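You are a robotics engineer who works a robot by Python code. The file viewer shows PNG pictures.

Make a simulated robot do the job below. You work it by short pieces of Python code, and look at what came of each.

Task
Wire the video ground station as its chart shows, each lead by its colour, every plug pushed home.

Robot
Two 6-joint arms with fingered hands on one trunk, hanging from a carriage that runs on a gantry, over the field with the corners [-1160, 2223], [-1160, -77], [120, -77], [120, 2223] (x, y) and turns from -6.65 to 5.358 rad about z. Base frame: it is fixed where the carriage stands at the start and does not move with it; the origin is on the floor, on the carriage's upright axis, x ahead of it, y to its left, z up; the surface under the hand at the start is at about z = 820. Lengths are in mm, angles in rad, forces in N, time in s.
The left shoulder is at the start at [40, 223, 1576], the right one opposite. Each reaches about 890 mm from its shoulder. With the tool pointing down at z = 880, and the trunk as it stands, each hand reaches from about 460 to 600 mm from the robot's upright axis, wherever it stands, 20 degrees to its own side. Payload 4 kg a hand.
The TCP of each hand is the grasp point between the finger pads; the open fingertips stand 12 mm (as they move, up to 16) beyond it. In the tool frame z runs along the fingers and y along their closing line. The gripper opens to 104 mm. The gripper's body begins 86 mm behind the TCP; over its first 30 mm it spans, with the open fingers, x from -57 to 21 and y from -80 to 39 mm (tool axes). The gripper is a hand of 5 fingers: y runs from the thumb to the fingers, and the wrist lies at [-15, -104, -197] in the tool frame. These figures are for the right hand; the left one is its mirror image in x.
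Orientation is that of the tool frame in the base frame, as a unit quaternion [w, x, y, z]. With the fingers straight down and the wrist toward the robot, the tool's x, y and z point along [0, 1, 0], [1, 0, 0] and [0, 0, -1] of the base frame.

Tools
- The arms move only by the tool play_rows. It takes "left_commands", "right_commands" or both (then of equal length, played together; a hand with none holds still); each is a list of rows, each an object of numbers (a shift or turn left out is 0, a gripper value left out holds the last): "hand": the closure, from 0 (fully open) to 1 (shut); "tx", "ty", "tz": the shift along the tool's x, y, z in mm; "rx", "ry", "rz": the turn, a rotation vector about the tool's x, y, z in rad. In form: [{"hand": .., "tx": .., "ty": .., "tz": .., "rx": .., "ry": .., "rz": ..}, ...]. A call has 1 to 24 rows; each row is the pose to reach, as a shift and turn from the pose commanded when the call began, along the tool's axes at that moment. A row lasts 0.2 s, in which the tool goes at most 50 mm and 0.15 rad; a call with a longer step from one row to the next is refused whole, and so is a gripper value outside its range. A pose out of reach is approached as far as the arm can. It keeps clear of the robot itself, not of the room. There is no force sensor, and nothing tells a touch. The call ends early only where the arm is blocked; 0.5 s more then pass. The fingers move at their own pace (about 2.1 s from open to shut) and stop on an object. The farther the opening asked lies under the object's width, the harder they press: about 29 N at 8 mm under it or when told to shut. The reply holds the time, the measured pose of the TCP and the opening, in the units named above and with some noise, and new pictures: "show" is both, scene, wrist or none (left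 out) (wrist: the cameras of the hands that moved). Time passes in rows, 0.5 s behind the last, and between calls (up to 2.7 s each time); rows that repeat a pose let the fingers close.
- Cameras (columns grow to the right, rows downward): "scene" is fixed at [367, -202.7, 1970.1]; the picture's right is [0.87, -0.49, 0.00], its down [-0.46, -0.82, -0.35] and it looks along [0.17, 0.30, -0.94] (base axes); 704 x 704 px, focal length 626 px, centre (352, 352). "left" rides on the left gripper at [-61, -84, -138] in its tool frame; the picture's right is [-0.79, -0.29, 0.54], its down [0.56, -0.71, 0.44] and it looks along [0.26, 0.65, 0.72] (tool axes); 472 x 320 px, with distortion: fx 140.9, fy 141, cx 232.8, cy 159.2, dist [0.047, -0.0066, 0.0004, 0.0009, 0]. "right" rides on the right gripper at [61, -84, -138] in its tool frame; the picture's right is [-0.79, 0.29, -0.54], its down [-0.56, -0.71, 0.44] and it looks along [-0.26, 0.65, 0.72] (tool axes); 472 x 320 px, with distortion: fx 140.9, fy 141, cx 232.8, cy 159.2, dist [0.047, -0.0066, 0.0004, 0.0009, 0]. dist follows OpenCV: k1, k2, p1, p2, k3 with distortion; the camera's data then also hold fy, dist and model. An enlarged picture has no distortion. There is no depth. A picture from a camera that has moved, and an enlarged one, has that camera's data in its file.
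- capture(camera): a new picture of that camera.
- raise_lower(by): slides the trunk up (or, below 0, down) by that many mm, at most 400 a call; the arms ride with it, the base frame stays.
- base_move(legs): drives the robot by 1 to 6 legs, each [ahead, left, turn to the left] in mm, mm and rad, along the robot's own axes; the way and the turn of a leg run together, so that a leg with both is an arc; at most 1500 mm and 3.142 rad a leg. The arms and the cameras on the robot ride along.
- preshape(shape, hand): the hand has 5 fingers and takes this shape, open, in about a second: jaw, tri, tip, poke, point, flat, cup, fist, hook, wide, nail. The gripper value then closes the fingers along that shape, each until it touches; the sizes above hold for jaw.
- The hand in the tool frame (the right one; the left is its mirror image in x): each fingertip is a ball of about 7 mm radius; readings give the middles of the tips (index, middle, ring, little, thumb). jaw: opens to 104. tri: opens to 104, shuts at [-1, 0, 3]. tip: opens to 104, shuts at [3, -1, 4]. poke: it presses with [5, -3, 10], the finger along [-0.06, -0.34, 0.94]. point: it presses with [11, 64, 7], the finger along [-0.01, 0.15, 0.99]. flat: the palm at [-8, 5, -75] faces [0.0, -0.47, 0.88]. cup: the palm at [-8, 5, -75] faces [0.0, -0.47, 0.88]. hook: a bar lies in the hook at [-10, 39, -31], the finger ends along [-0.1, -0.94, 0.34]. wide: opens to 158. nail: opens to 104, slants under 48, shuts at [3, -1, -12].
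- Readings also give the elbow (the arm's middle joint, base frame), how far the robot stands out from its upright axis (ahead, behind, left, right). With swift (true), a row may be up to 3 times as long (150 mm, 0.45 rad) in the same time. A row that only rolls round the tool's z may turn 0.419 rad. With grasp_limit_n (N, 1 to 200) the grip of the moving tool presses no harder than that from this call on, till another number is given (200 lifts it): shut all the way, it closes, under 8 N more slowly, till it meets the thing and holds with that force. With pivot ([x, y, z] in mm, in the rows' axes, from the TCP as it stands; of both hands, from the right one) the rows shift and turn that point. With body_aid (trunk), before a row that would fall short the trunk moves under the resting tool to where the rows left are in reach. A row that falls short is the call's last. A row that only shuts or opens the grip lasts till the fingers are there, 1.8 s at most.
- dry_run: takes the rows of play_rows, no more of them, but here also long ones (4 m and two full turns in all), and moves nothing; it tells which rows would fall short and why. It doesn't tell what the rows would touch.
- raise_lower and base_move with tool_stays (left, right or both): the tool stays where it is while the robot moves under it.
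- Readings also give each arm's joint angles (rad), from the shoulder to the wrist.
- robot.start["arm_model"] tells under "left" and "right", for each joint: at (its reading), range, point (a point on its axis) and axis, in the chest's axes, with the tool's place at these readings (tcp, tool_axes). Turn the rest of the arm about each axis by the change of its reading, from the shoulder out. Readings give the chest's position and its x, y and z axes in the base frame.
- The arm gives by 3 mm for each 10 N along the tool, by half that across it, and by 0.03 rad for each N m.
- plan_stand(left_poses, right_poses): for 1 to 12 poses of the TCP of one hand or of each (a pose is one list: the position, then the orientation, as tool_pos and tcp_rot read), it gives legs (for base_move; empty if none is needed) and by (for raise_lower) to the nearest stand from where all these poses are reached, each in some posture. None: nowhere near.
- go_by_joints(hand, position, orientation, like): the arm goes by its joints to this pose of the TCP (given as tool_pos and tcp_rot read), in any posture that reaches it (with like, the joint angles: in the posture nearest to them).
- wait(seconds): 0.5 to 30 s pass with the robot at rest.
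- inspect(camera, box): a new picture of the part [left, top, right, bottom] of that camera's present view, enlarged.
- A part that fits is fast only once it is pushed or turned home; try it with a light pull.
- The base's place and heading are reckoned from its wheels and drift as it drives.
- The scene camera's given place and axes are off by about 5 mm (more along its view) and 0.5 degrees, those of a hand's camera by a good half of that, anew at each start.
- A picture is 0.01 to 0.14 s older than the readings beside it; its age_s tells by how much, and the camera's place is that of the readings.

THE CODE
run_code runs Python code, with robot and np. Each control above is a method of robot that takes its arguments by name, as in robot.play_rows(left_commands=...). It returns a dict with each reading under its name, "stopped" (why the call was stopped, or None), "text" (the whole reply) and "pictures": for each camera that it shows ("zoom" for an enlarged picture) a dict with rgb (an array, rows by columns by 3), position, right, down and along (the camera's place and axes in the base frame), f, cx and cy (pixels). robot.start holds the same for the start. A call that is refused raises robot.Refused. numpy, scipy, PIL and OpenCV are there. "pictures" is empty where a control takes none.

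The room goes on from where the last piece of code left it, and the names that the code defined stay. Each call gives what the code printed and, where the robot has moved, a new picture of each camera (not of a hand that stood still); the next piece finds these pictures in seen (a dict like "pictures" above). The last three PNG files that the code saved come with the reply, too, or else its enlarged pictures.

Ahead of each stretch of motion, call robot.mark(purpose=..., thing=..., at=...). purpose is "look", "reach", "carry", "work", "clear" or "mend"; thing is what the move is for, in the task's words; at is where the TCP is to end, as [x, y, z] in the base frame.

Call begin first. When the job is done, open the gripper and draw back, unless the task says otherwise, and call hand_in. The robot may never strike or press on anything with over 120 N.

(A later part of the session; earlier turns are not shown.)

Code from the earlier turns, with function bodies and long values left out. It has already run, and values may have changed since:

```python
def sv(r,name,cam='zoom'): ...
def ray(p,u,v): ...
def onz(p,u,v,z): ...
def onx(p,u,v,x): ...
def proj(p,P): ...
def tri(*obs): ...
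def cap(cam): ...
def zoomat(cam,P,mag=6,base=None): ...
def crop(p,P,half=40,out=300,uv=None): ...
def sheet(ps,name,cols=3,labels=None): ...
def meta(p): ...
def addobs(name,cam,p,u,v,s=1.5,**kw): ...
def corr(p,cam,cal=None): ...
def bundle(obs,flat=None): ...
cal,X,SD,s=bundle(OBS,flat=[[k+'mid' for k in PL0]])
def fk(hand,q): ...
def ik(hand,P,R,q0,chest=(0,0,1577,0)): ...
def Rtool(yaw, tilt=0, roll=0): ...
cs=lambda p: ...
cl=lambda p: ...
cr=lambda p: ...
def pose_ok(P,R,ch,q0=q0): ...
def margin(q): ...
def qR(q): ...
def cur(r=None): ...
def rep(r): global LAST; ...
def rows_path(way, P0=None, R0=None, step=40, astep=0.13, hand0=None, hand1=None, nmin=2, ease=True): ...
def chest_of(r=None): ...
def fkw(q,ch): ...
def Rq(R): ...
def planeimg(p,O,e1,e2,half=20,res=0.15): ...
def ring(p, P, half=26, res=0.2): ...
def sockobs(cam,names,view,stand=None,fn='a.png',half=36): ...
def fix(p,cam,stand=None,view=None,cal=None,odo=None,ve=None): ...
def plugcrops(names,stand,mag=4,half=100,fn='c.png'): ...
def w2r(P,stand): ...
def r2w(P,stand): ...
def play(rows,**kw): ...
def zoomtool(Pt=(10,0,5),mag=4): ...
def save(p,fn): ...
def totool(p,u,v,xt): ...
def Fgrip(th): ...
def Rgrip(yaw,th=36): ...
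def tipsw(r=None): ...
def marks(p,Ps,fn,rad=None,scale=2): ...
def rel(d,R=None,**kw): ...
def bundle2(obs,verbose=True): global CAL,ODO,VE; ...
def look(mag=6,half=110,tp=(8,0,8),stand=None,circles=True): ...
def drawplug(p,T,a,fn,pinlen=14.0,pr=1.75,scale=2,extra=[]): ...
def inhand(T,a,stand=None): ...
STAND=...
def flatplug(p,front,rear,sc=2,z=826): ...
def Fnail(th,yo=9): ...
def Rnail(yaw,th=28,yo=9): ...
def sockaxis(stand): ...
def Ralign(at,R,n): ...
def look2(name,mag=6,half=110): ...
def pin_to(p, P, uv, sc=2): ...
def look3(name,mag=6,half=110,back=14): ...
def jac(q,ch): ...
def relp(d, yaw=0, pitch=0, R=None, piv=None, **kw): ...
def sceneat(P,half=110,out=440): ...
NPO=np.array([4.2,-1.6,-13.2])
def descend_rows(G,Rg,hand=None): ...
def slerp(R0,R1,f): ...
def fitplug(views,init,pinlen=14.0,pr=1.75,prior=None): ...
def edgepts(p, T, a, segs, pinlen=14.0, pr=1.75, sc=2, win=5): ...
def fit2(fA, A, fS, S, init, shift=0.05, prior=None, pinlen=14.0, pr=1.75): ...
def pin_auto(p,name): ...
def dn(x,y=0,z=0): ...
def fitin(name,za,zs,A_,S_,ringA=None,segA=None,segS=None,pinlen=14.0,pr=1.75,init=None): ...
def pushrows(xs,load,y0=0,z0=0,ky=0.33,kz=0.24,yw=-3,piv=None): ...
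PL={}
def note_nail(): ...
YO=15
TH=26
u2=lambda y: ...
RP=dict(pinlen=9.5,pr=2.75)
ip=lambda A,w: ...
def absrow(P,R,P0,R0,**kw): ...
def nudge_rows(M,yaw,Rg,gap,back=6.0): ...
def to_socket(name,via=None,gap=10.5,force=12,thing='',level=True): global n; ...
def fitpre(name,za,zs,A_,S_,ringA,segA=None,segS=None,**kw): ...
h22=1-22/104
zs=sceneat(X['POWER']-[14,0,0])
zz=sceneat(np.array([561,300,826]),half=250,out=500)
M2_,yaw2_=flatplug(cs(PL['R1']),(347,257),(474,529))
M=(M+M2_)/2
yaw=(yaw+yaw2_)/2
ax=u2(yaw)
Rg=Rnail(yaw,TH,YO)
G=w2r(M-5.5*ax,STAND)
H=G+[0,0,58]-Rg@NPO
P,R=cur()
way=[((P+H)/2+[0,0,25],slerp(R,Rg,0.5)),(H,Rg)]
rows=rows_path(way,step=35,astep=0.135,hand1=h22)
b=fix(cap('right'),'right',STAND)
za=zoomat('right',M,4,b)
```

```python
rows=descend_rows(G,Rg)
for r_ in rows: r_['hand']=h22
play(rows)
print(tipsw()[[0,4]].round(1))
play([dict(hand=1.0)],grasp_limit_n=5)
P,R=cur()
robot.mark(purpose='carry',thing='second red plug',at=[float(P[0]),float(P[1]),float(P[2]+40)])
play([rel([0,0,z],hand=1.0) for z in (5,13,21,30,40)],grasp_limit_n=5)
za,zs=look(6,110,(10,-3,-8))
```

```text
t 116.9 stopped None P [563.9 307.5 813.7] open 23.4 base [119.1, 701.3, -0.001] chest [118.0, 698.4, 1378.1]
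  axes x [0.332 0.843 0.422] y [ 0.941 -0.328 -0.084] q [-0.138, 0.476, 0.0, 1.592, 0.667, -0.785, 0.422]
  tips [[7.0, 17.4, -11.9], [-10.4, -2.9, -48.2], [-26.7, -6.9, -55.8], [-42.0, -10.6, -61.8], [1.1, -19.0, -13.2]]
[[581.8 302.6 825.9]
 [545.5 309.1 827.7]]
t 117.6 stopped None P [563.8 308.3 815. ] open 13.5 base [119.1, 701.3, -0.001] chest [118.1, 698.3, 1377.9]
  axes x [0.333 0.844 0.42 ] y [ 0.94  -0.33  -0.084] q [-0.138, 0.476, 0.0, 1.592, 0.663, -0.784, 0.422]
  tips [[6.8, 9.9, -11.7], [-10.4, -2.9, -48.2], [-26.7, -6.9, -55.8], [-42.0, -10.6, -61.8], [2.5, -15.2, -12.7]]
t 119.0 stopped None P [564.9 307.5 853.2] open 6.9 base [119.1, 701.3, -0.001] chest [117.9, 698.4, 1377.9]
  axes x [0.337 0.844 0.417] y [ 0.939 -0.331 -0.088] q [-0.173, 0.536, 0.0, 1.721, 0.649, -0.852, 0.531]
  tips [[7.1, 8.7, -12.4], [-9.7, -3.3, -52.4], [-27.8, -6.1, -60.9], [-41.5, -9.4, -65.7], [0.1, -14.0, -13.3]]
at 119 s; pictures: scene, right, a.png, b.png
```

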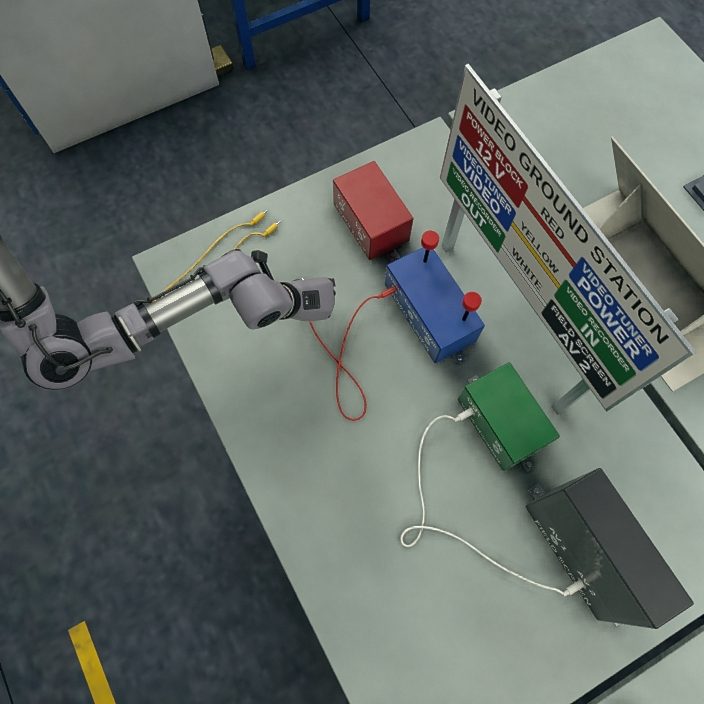

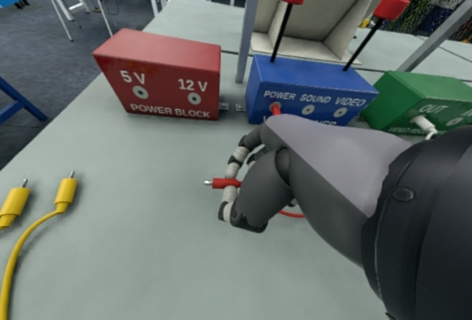

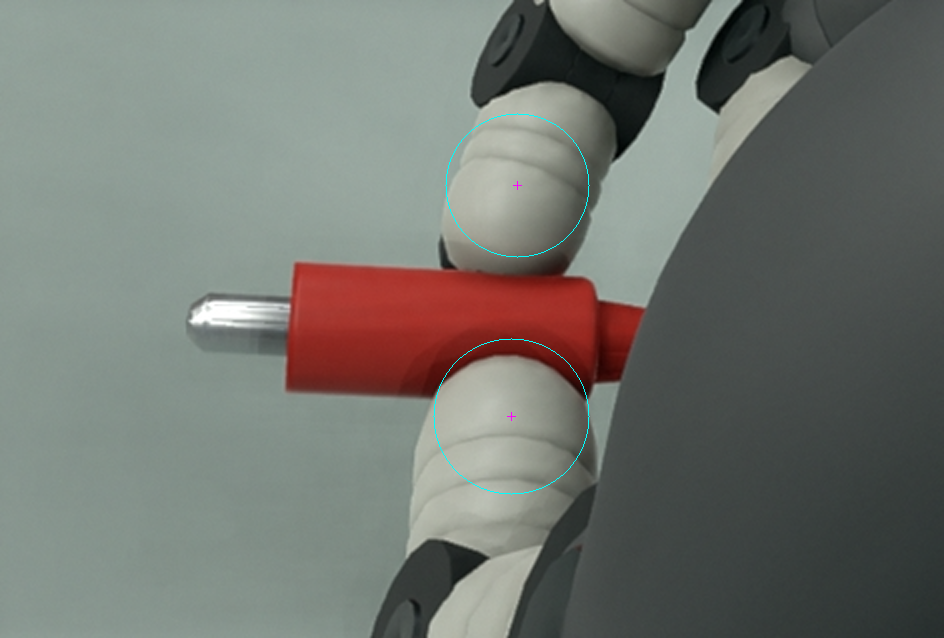

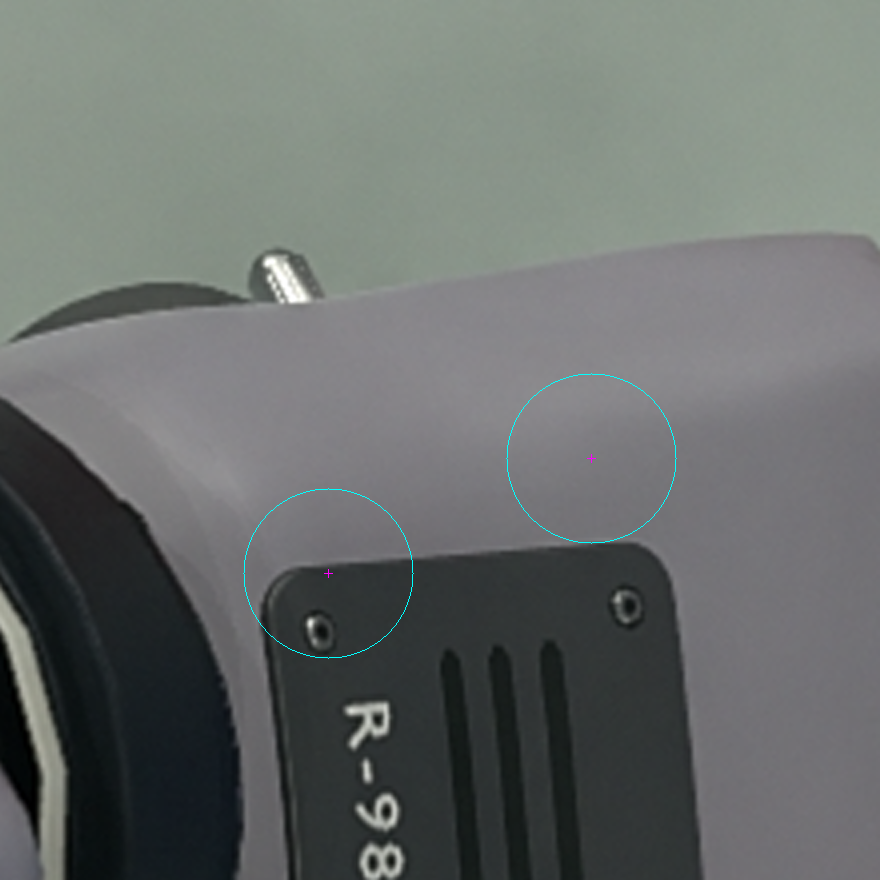

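```python
fA=fix(za,'right',STAND);fS=cs(zs)
A_={'tip':[(215,323)],'rim':[(290,327)],'edge':[(300,262),(430,268),(570,277),(292,390),(420,396)]}
S_={'tip':[(281,281)],'axis':[(298,302)]}
S_={'tip':[(281,281)]}
P,R=cur()
T,a=fit2(fA,A_,fS,S_,[565,335,866,np.radians(85),0],shift=0.3,**RP)
Tt,at=inhand(T,a)
drawplug(fA,T,a,'a.png',9.5,2.75);drawplug(fS,T,a,'b.png',9.5,2.75)
print(R@at)
```

```text
fit rms 0.09 tip [562.  332.5 863.2] yaw,pitch [89.2  1.5] scene shift [0.4 0.1] sd [0.4 0.2 0.8 1.1 2.2]
index behind tip 27.7 offset (world axes) [14.2 -0.3  4.1]
thumb behind tip 26.8 offset (world axes) [-9.6  0.   4. ]
tool [ 24.7 -13.2   1.6] [ 0.86  -0.318  0.398]
[0.016 1.    0.027]
at 119 s; pictures: a.png, b.png
```

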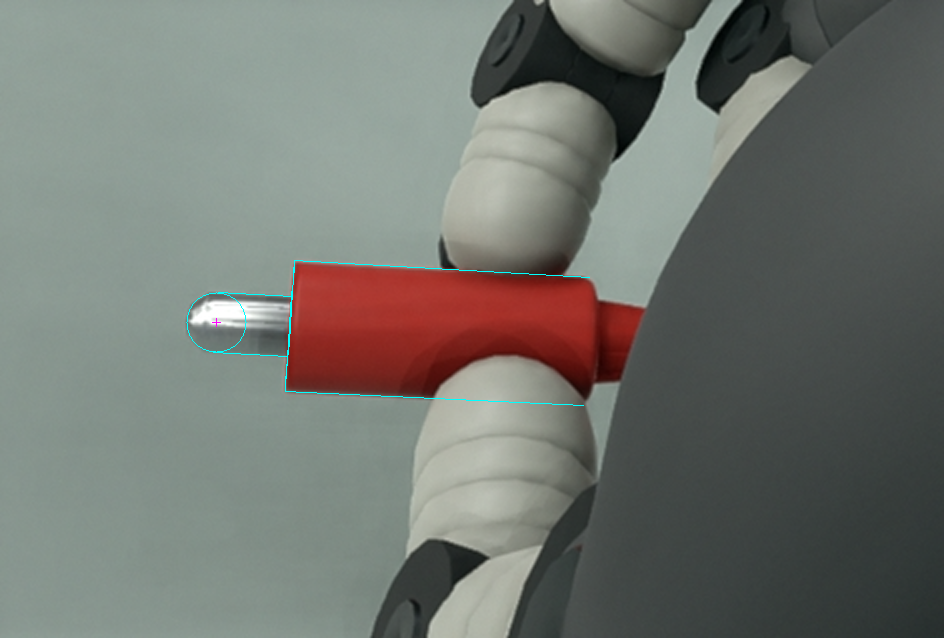

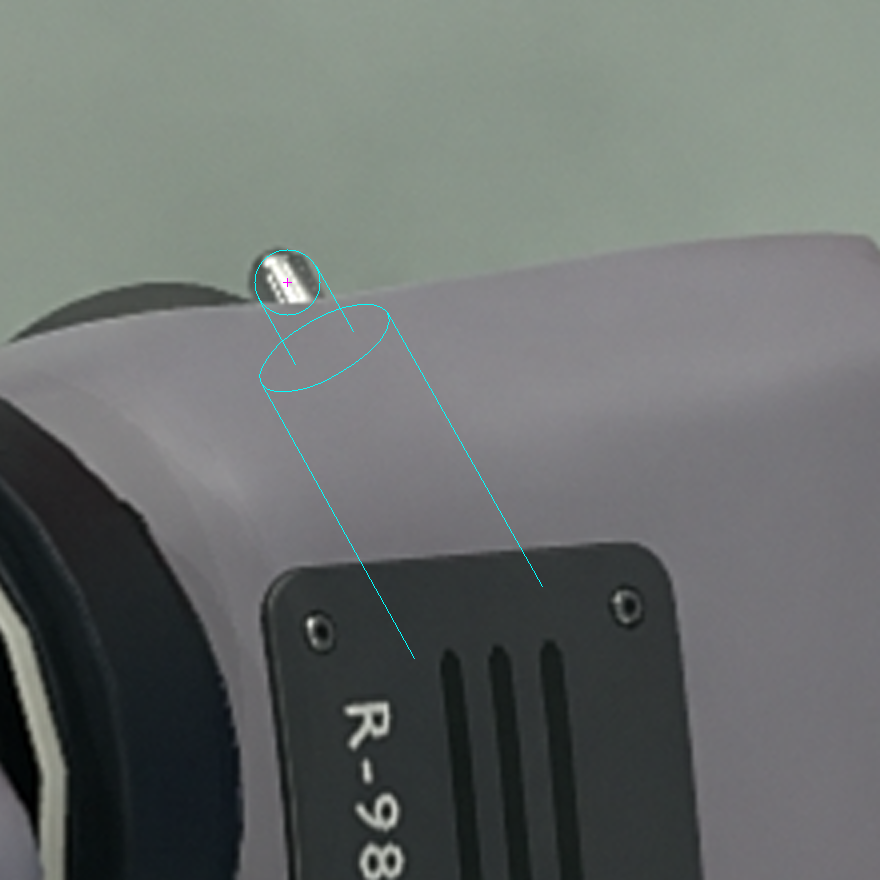

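```python
r=to_socket('12V',via=[([600,340,872],0.6)],gap=11,force=14,thing='second red plug to 12 V')
za,zs=look2('12V')
```

```text
15 every row is in reach
right fingertips at the last pose, as now bent (base frame): [[670.0, 350.0, 868.0], [642.0, 368.0, 900.0], [625.0, 377.0, 901.0], [611.0, 385.0, 900.0], [670.0, 373.0, 868.0]]
t 122.4 stopped None P [670.6 360.3 855.3] open 4.8 base [119.1, 701.3, -0.001] chest [118.0, 698.4, 1377.9]
  axes x [ 0.859 -0.323  0.397] y [-0.317 -0.945 -0.082] q [0.347, -0.091, 0.0, 1.103, -0.768, -1.374, 2.201]
  tips [[7.4, 6.5, -13.1], [-9.7, -1.8, -58.9], [-26.7, -3.4, -66.0], [-43.1, -7.2, -71.7], [-0.3, -13.0, -13.3]]
expect tip [406. 315.] socket [271. 290.]
expect tip [502. 411.] socket [636. 362.]
at 122 s; pictures: scene, right, a.png, b.png
```

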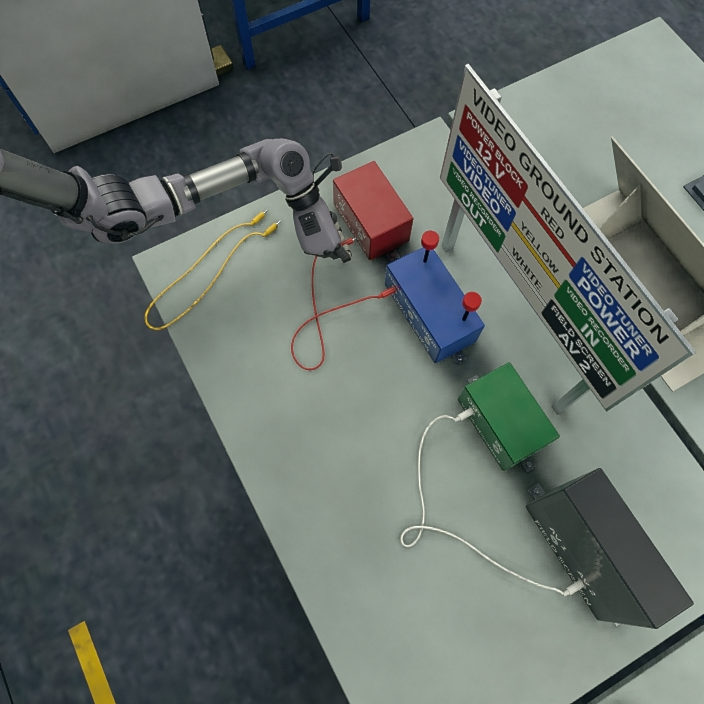

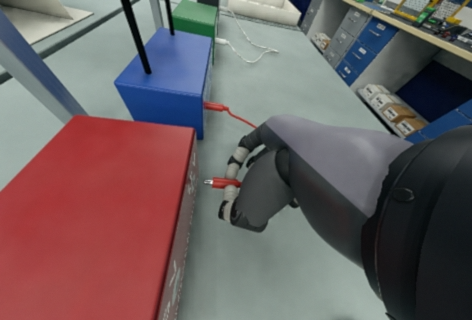

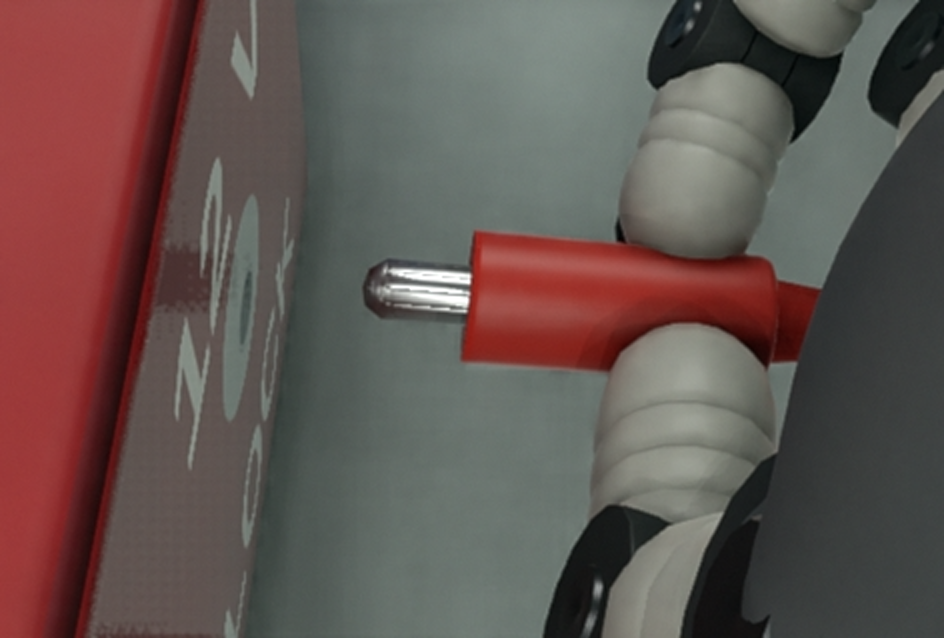

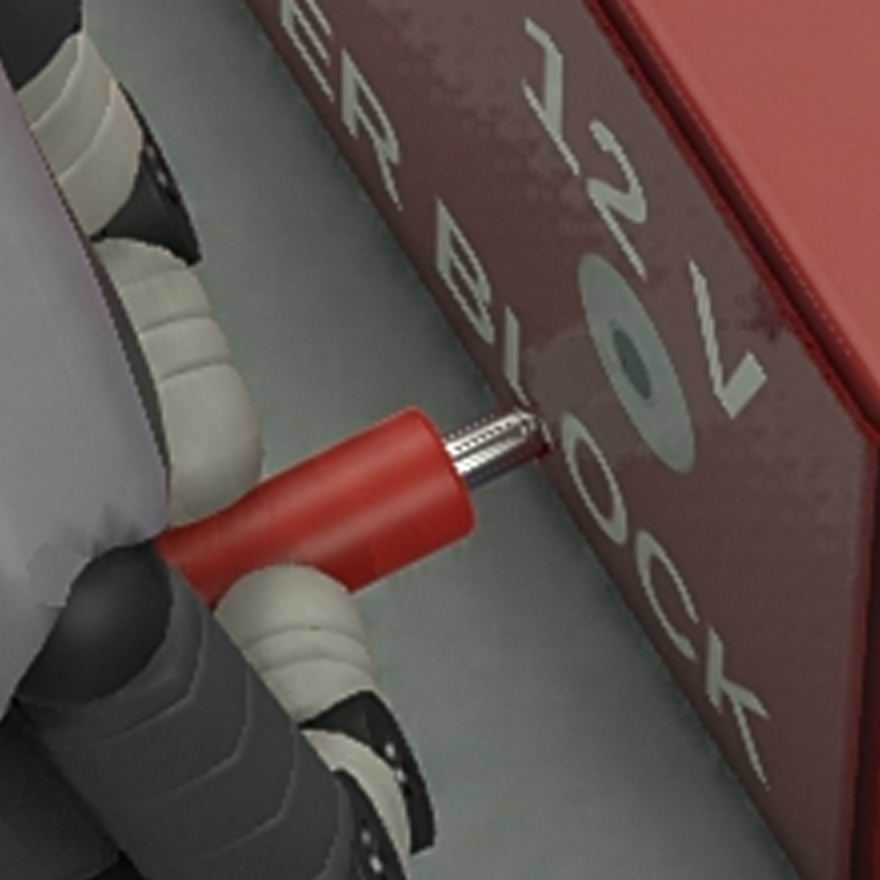

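```python
A_={'tip':[(393,289)],'rim':[(467,296)],'edge':[(480,232),(600,241),(465,361),(590,369)]}
S_={'tip':[(520,436)],'rim':[(453,463)],'edge':[(400,411),(290,468),(465,543),(370,583)]}
T,a,h=fitpre('12V',za,zs,A_,S_,(241,307),**RP)
```

```text
view shift [-2.48 -1.61  0.4 ]
ring at [636.3 362.2] [ 9.94 10.28]
view shift [-0.05  0.02 -0.01]
fit rms 0.16 tip [696.6 360.5 866.3] yaw,pitch [-1.   1.3] scene shift [-0.  0.] sd [0.1 0.1 0.2 0.4 0.7]
tip - socket [-13.25  -2.02   1.24]
index behind tip 25.7 offset (world axes) [-0.3 -9.1  4. ]
thumb behind tip 26.7 offset (world axes) [ 0.2 11.8  2.7]
tool [25.6 -9.6 -0. ] [ 0.874 -0.301  0.381]
at 122 s; pictures: a.png, b.png
```

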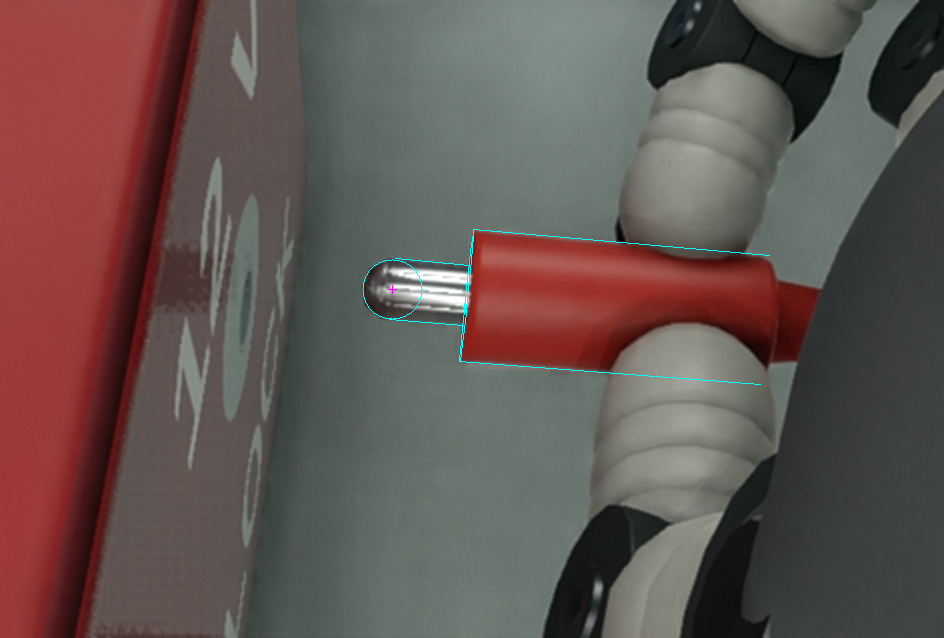

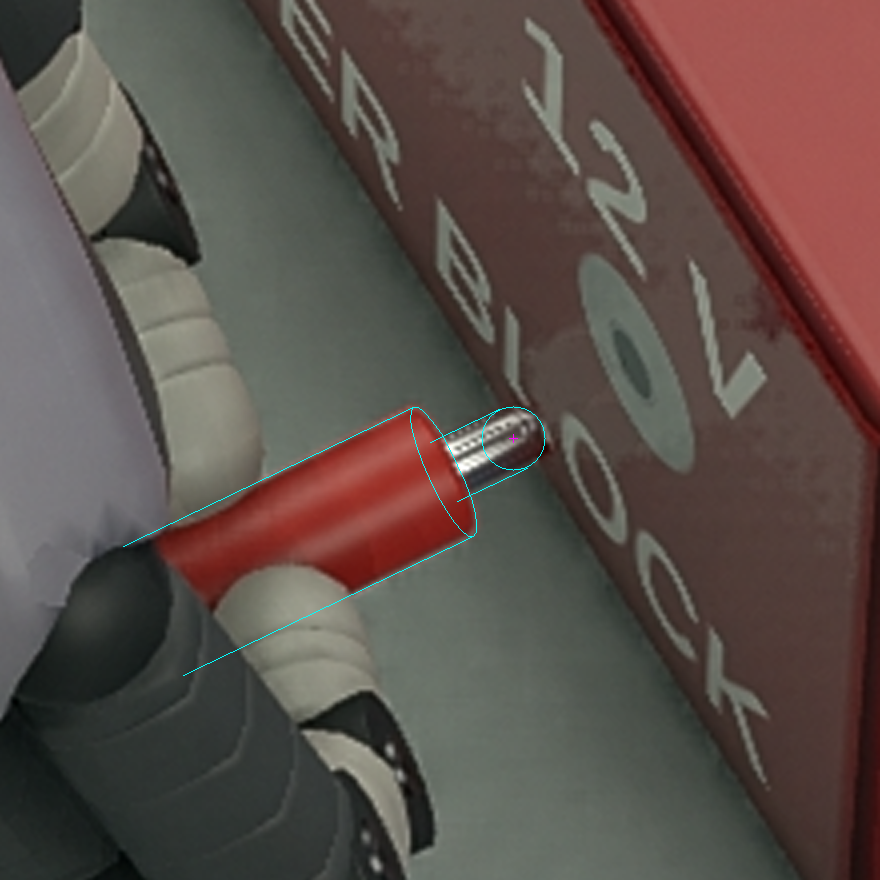

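```python
Tt,at=h;P,R=cur();PMg=Tt-26.2*at+R.T@np.array([0,0,1.5])
robot.mark(purpose='work',thing='second red plug into 12 V',at=[float(P[0]+20),float(P[1]+2),float(P[2]-1)])
rows=[relp(dn(x,y,z),yw,pt,piv=Tt,hand=1.0) for x,y,z,yw,pt in[(4,1.5,-0.9,0.5,-0.9),(8,2.0,-1.2,0.7,-1.2),(11.5,2.0,-1.2,0.7,-1.2),(14.5,2.0,-1.2,0.7,-1.2)]]
play(rows,grasp_limit_n=16)
za,zs=look3('12V')
```

```text
t 123.6 stopped None P [684.6 360.9 853.6] open 5.3 base [119.0, 701.3, -0.001] chest [116.3, 699.3, 1378.5]
  axes x [ 0.871 -0.316  0.375] y [-0.311 -0.947 -0.077] q [0.405, -0.089, 0.0, 1.019, -0.759, -1.37, 2.197]
  tips [[7.4, 6.5, -13.1], [-9.7, -1.8, -58.9], [-26.7, -3.4, -66.0], [-43.1, -7.2, -71.7], [-0.3, -13.0, -13.3]]
socket [325. 309.] 10mm out [432. 317.]
socket [584. 371.] 10mm out [482. 421.]
at 124 s; pictures: scene, right, a.png, b.png
```

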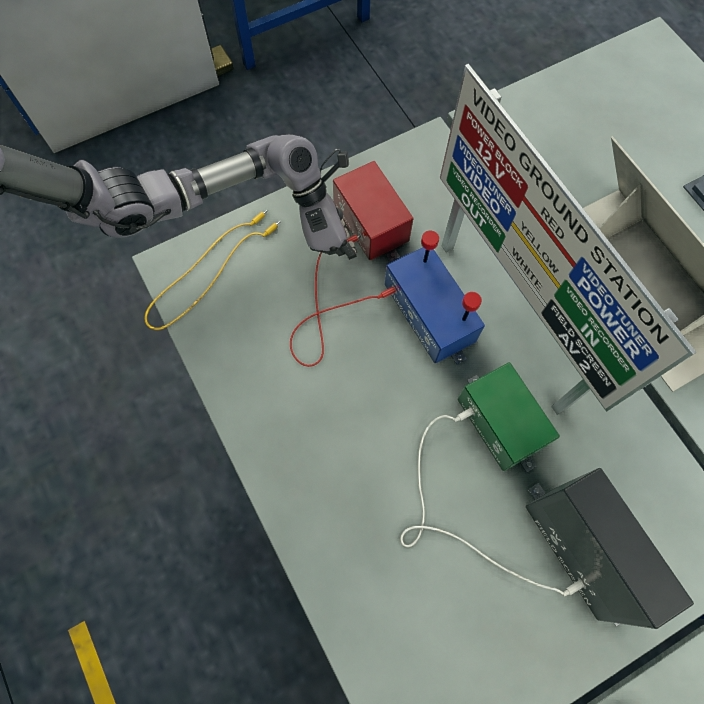

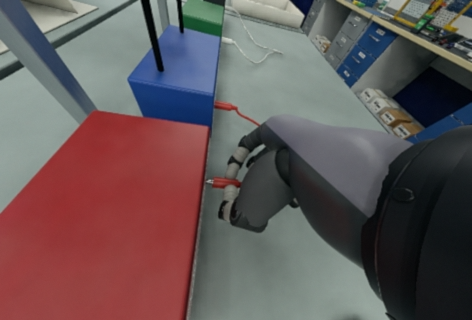

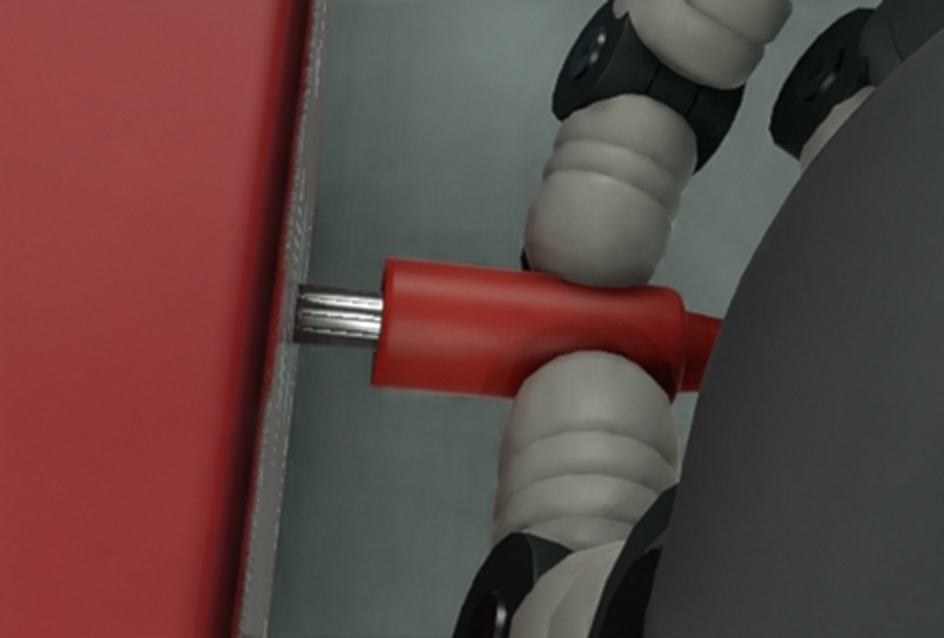

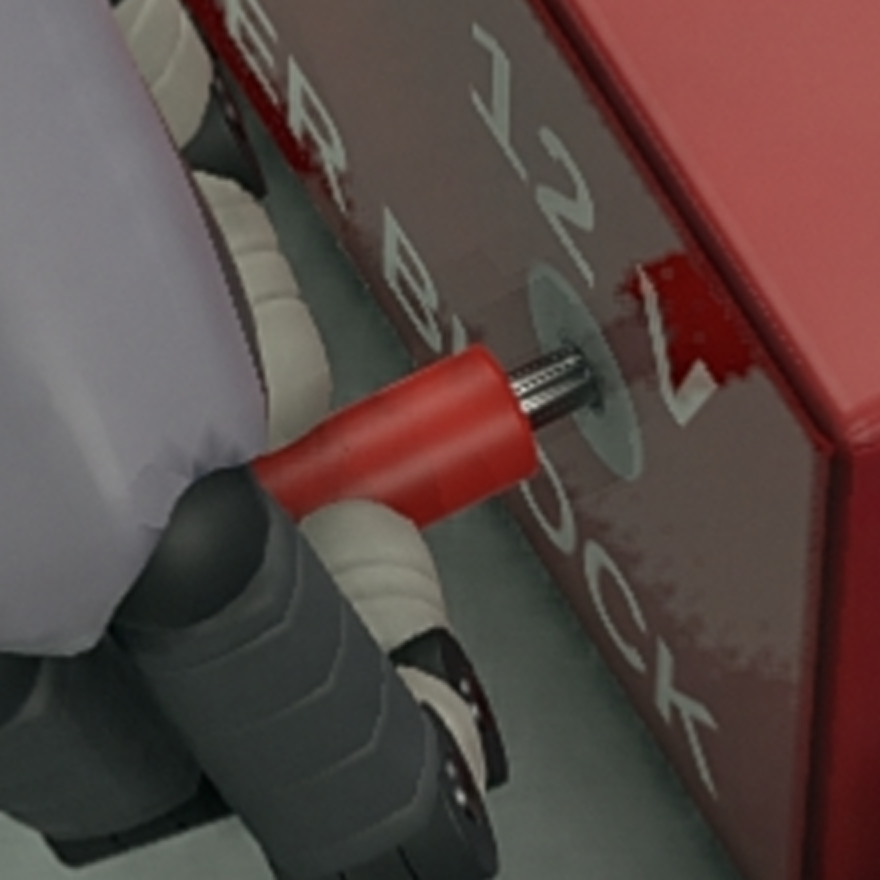

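```python
A_={'rim':[(378,322)],'edge':[(392,259),(510,267),(375,386),(500,395)]}
S_={'rim':[(517,400)],'edge':[(470,347),(330,415),(530,479),(430,527)]}
T,a,h=fitin('12V',za,zs,A_,S_,ringA=(294,313),segA=[(-1,1,5),(-1,7,11),(1,1,5),(1,7,11)],segS=[(-1,1,6),(-1,9,14),(1,1,4),(1,6,9)],**RP)
```

```text
view shift [-2.76 -0.56  0.19]
fit rms 0.06 tip [708.7 362.6 864.6] yaw,pitch [ 0.1 -0.3] scene shift [0. 0.] sd [0.1 0.1 0.2 0.5 0.8]
fit rms 0.29 tip [708.6 362.6 865.1] yaw,pitch [-0.1  2.2] scene shift [-0.   0.1] sd [0.1 0.1 0.2 0.3 0.6]
tip - socket [-1.25  0.08  0.02] front - socket [-8.    0.09 -0.24] rear grip - socket [-26.98   0.12  -0.96]
index behind tip 23.4 offset (world axes) [ -0.2 -10.2   3.8]
thumb behind tip 24.2 offset (world axes) [-0.1 10.7  2.6]
tool [ 23.7 -10.2  -2. ] [ 0.886 -0.311  0.344]
at 124 s; pictures: a.png, b.png
```

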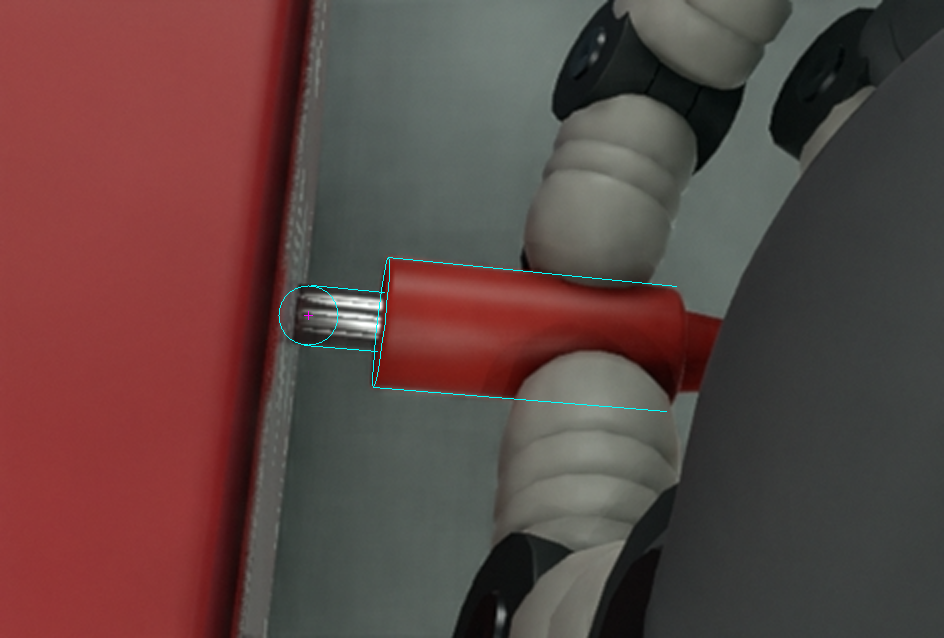

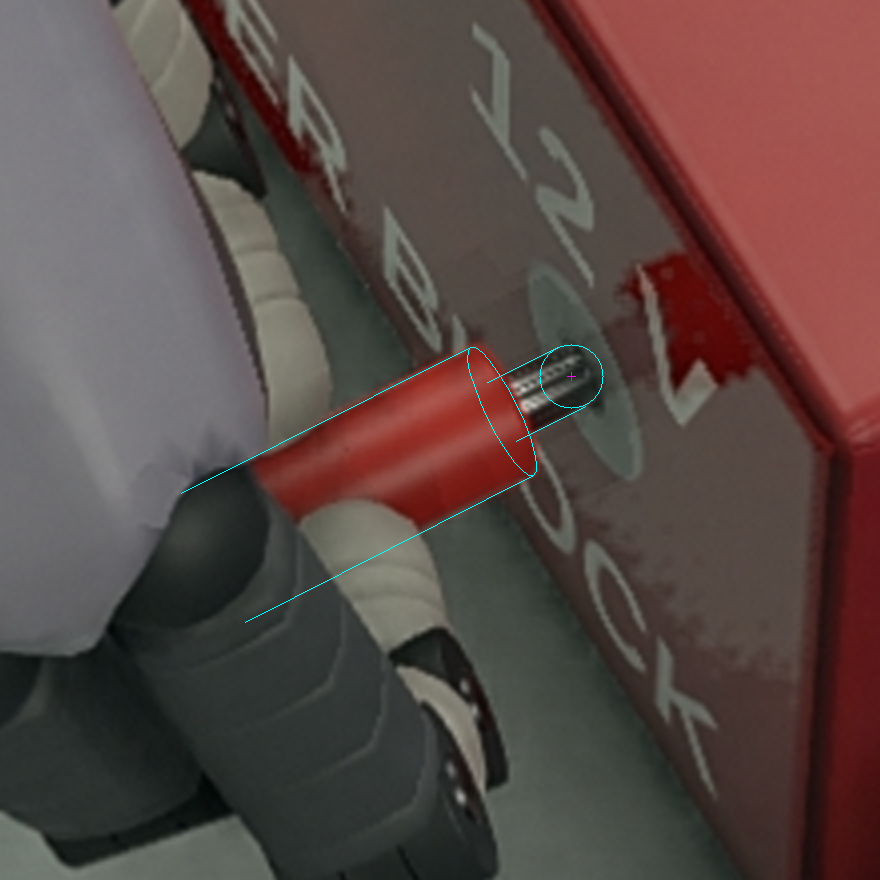

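```python
Tt,at=h;P,R=cur();PMg=Tt-24*at+R.T@np.array([0,0,1.5])
robot.mark(purpose='work',thing='push second red plug home in 12 V',at=[float(P[0]+9),float(P[1]),float(P[2])])
rows=pushrows([1,3,5,7,9,11,13,14,14],4.2,0,0.3,ky=0.42,kz=0.26,yw=-1.5,piv=PMg)
play(rows,grasp_limit_n=26)
za,zs=look3('12V')
```

```text
t 125.8 stopped None P [693.9 360.8 853.7] open 2.8 base [119.1, 701.3, -0.001] chest [116.4, 698.9, 1378.7]
  axes x [ 0.863 -0.34   0.375] y [-0.336 -0.939 -0.078] q [0.456, -0.087, 0.0, 0.942, -0.759, -1.368, 2.243]
  tips [[7.4, 6.5, -13.1], [-10.8, -2.1, -58.0], [-26.7, -3.4, -66.0], [-43.1, -7.2, -71.7], [-3.1, -11.5, -14.3]]
socket [321. 312.] 10mm out [428. 318.]
socket [584. 371.] 10mm out [482. 421.]
at 126 s; pictures: scene, right, a.png, b.png
```

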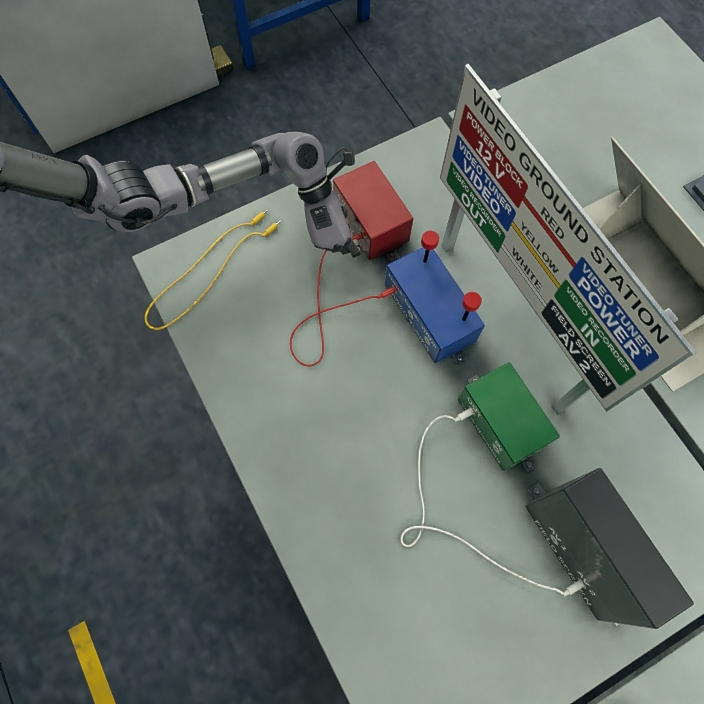

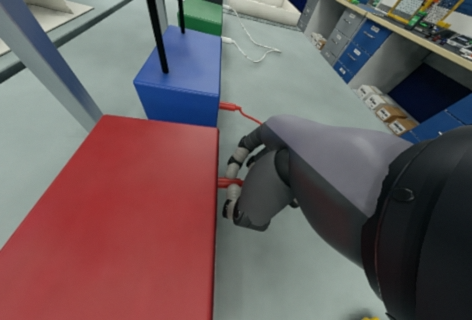

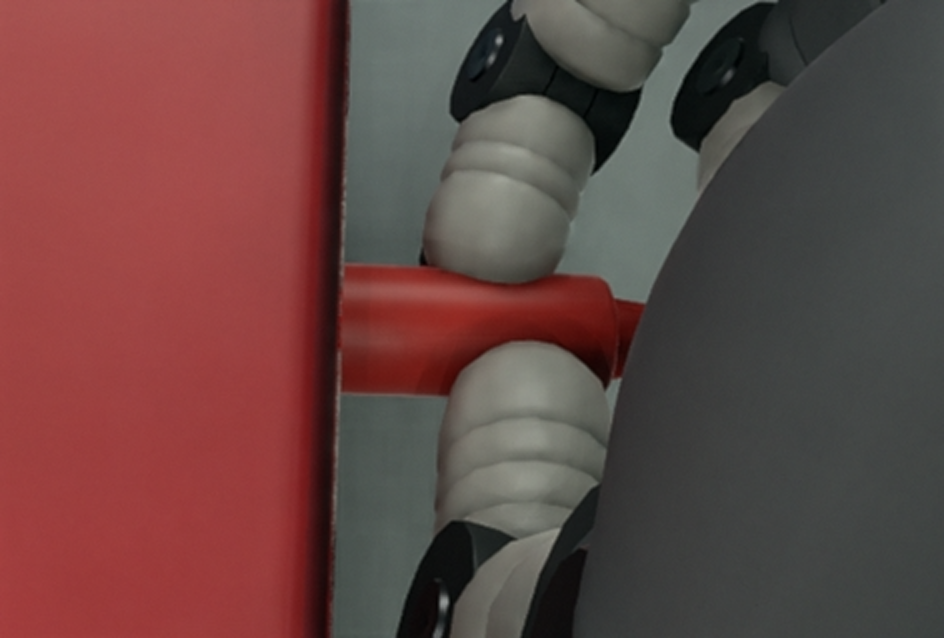

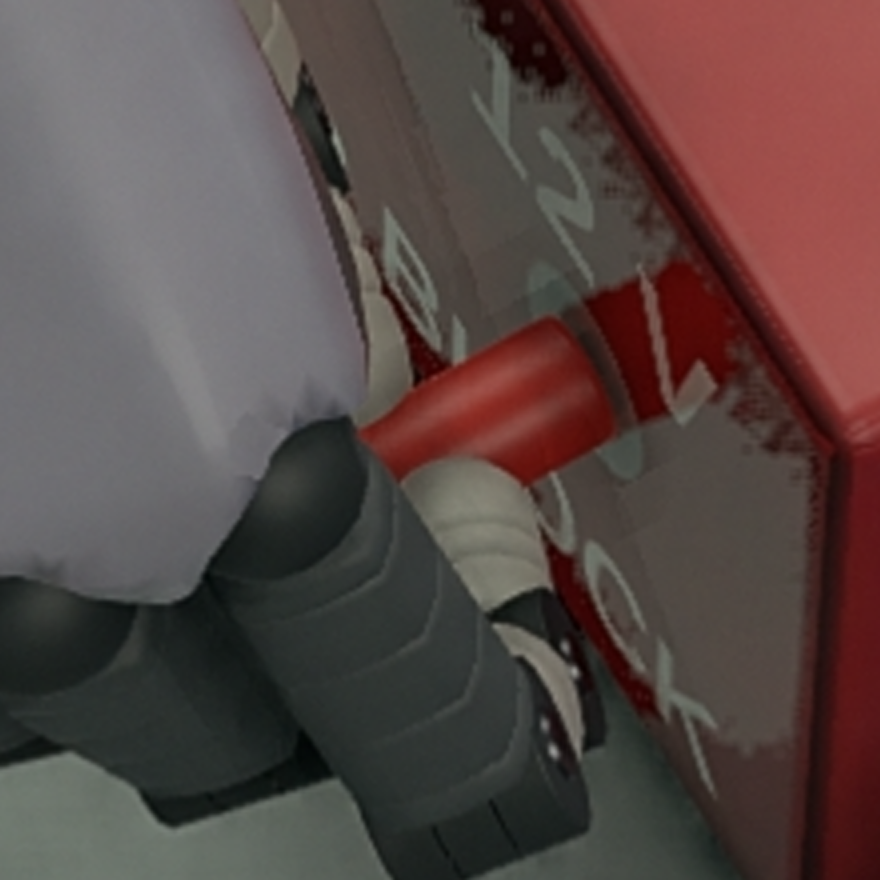

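```python
A_={'edge':[(350,264),(420,266),(590,276),(345,393),(440,396)]}
S_={'rim':[(597,371)],'edge':[(545,317),(430,378),(605,438),(540,478)]}
T,a,h=fitin('12V',za,zs,A_,S_,segS=[(-1,1,6),(-1,8,13),(1,1,3),(1,4,7)],**RP)
```

```text
fit rms 0.14 tip [716.7 363.4 863.9] yaw,pitch [2.  3.6] scene shift [0. 0.] sd [0.2 0.1 0.2 0.5 0.9]
fit rms 0.19 tip [716.7 363.3 863.6] yaw,pitch [1.6 2.7] scene shift [0. 0.] sd [0.2 0.1 0.2 0.3 0.6]
tip - socket [ 6.76  0.8  -1.42] front - socket [ 0.02  0.62 -1.74] rear grip - socket [-18.95   0.11  -2.64]
index behind tip 22.5 offset (world axes) [ -0.  -10.3   5.5]
thumb behind tip 25.5 offset (world axes) [-0.5 10.3  4.2]
tool [ 21.4 -10.9  -1.1] [ 0.871 -0.363  0.332]
at 126 s; pictures: a.png, b.png
```

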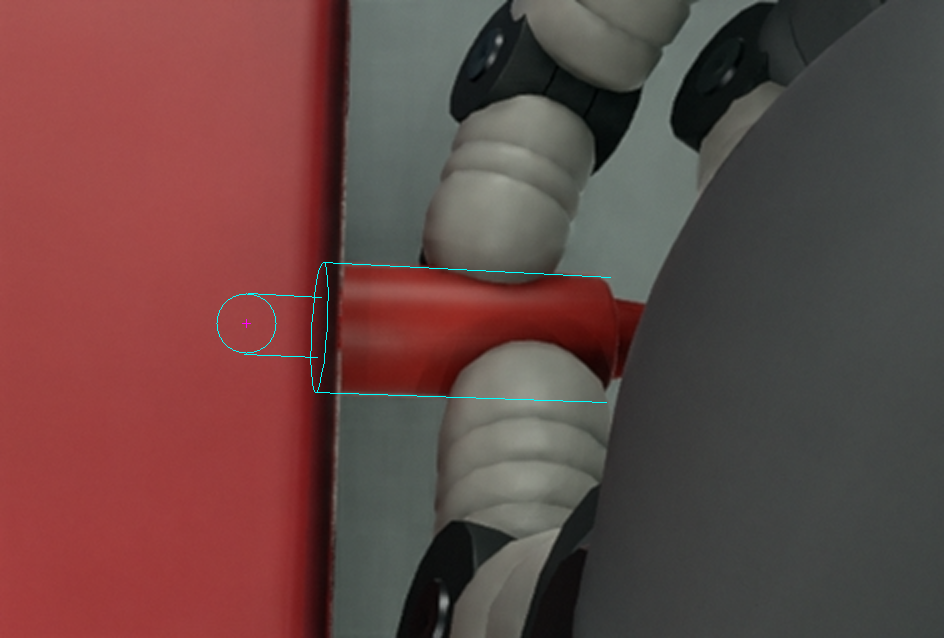

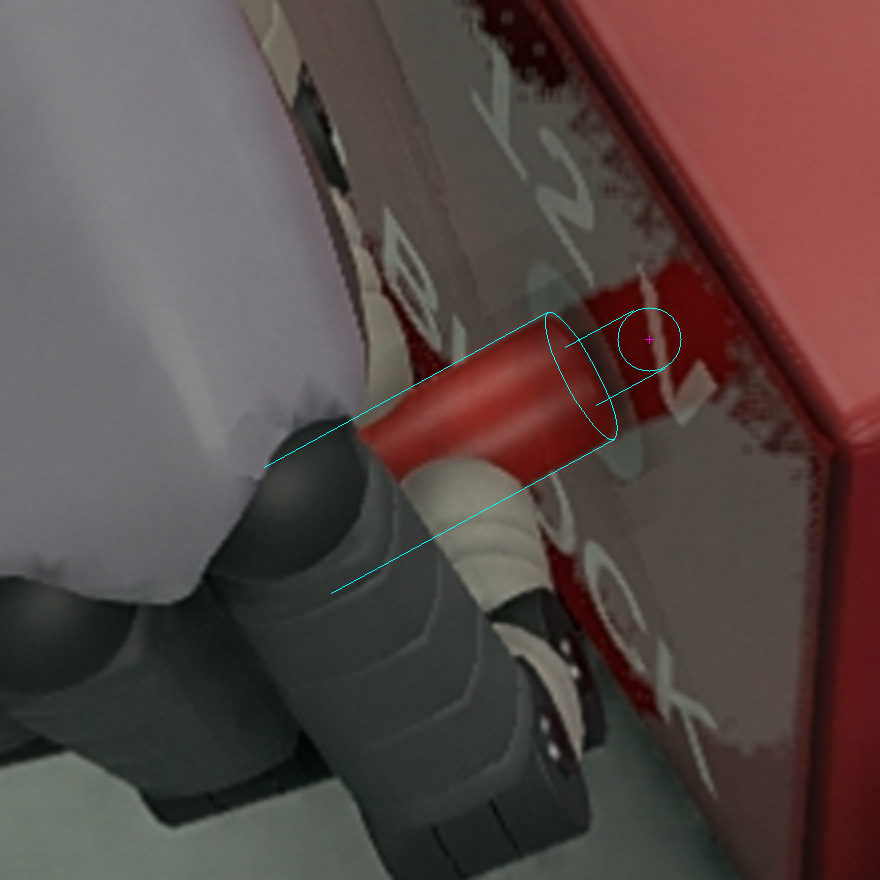

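```python
rows=[relp(dn(x,y,z),0,0,piv=PMg,hand=1.0) for x,y,z in[(1,0.7,0.7),(2.2,1.5,1.4),(3,1.9,1.8)]]
play(rows,grasp_limit_n=26)
za,zs=look3('12V')
```

```text
t 126.8 stopped None P [694.9 362.3 854.4] open 2.4 base [119.0, 701.2, -0.001] chest [115.7, 698.6, 1376.5]
  axes x [ 0.864 -0.343  0.369] y [-0.34  -0.937 -0.076] q [0.463, -0.091, 0.0, 0.934, -0.761, -1.372, 2.244]
  tips [[7.4, 6.5, -13.1], [-10.8, -2.1, -58.0], [-26.7, -3.4, -66.0], [-43.1, -7.2, -71.7], [-2.3, -10.6, -12.6]]
socket [322. 310.] 10mm out [429. 315.]
socket [584. 371.] 10mm out [482. 421.]
at 127 s; pictures: scene, a.png, b.png
```

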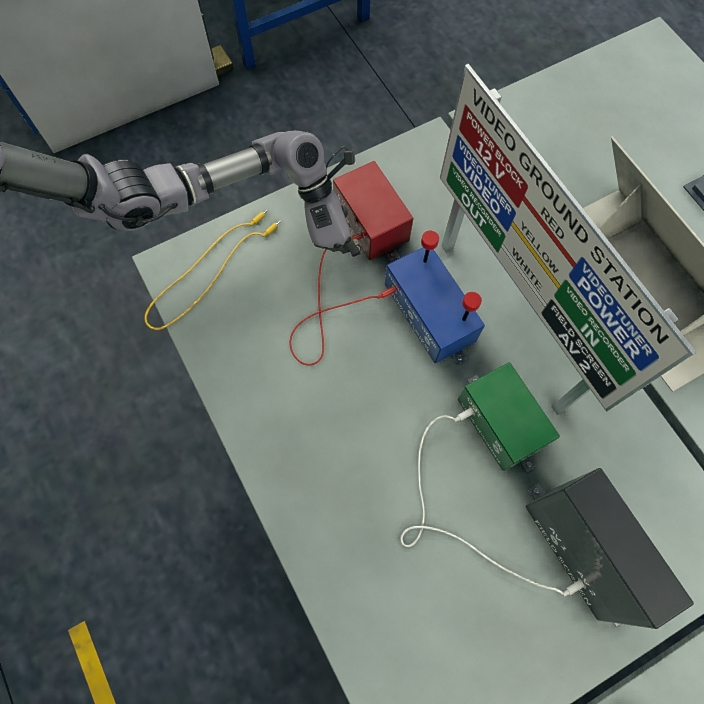

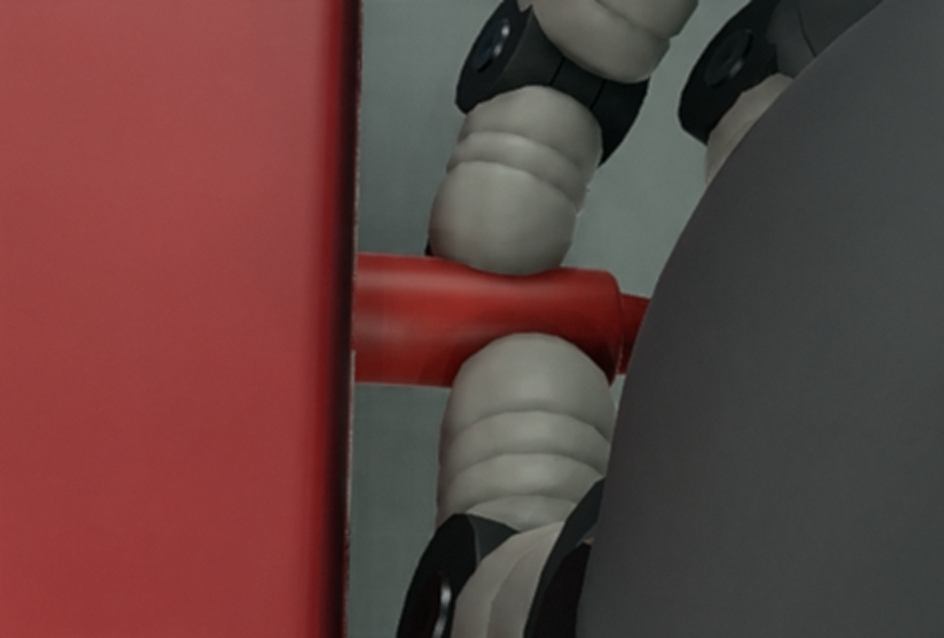

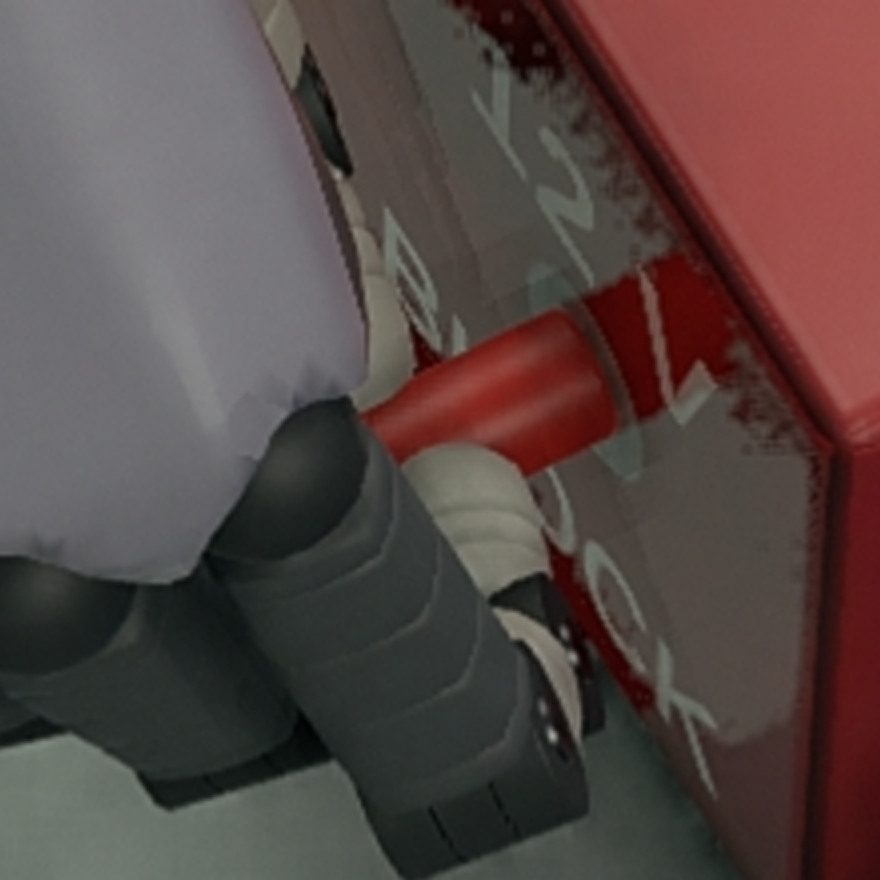

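```python
P,R=cur()
robot.mark(purpose='work',thing='light pull on second red plug',at=[float(P[0]-2.5),float(P[1]),float(P[2])])
rows=[relp(dn(x,y,z),0,0,piv=PMg,hand=1.0) for x,y,z in[(-3.5,-1.7,-1.3),(-7.2,-3.4,-2.6),(-9.5,-3.9,-3.0),(-11,-4.2,-3.2)]]
play(rows,grasp_limit_n=26)
za,zs=look3('12V')
```

```text
t 128.1 stopped None P [691.2 361.4 854.9] open 1.6 base [119.1, 701.3, -0.001] chest [116.1, 698.6, 1377.4]
  axes x [ 0.863 -0.335  0.378] y [-0.329 -0.941 -0.081] q [0.436, -0.087, 0.0, 0.97, -0.757, -1.368, 2.231]
  tips [[5.6, 5.5, -11.9], [-10.8, -2.1, -58.0], [-26.7, -3.4, -66.0], [-43.1, -7.2, -71.7], [-0.2, -12.4, -13.0]]
socket [325. 311.] 10mm out [432. 317.]
socket [584. 371.] 10mm out [482. 421.]
at 128 s; pictures: scene, a.png, b.png
```

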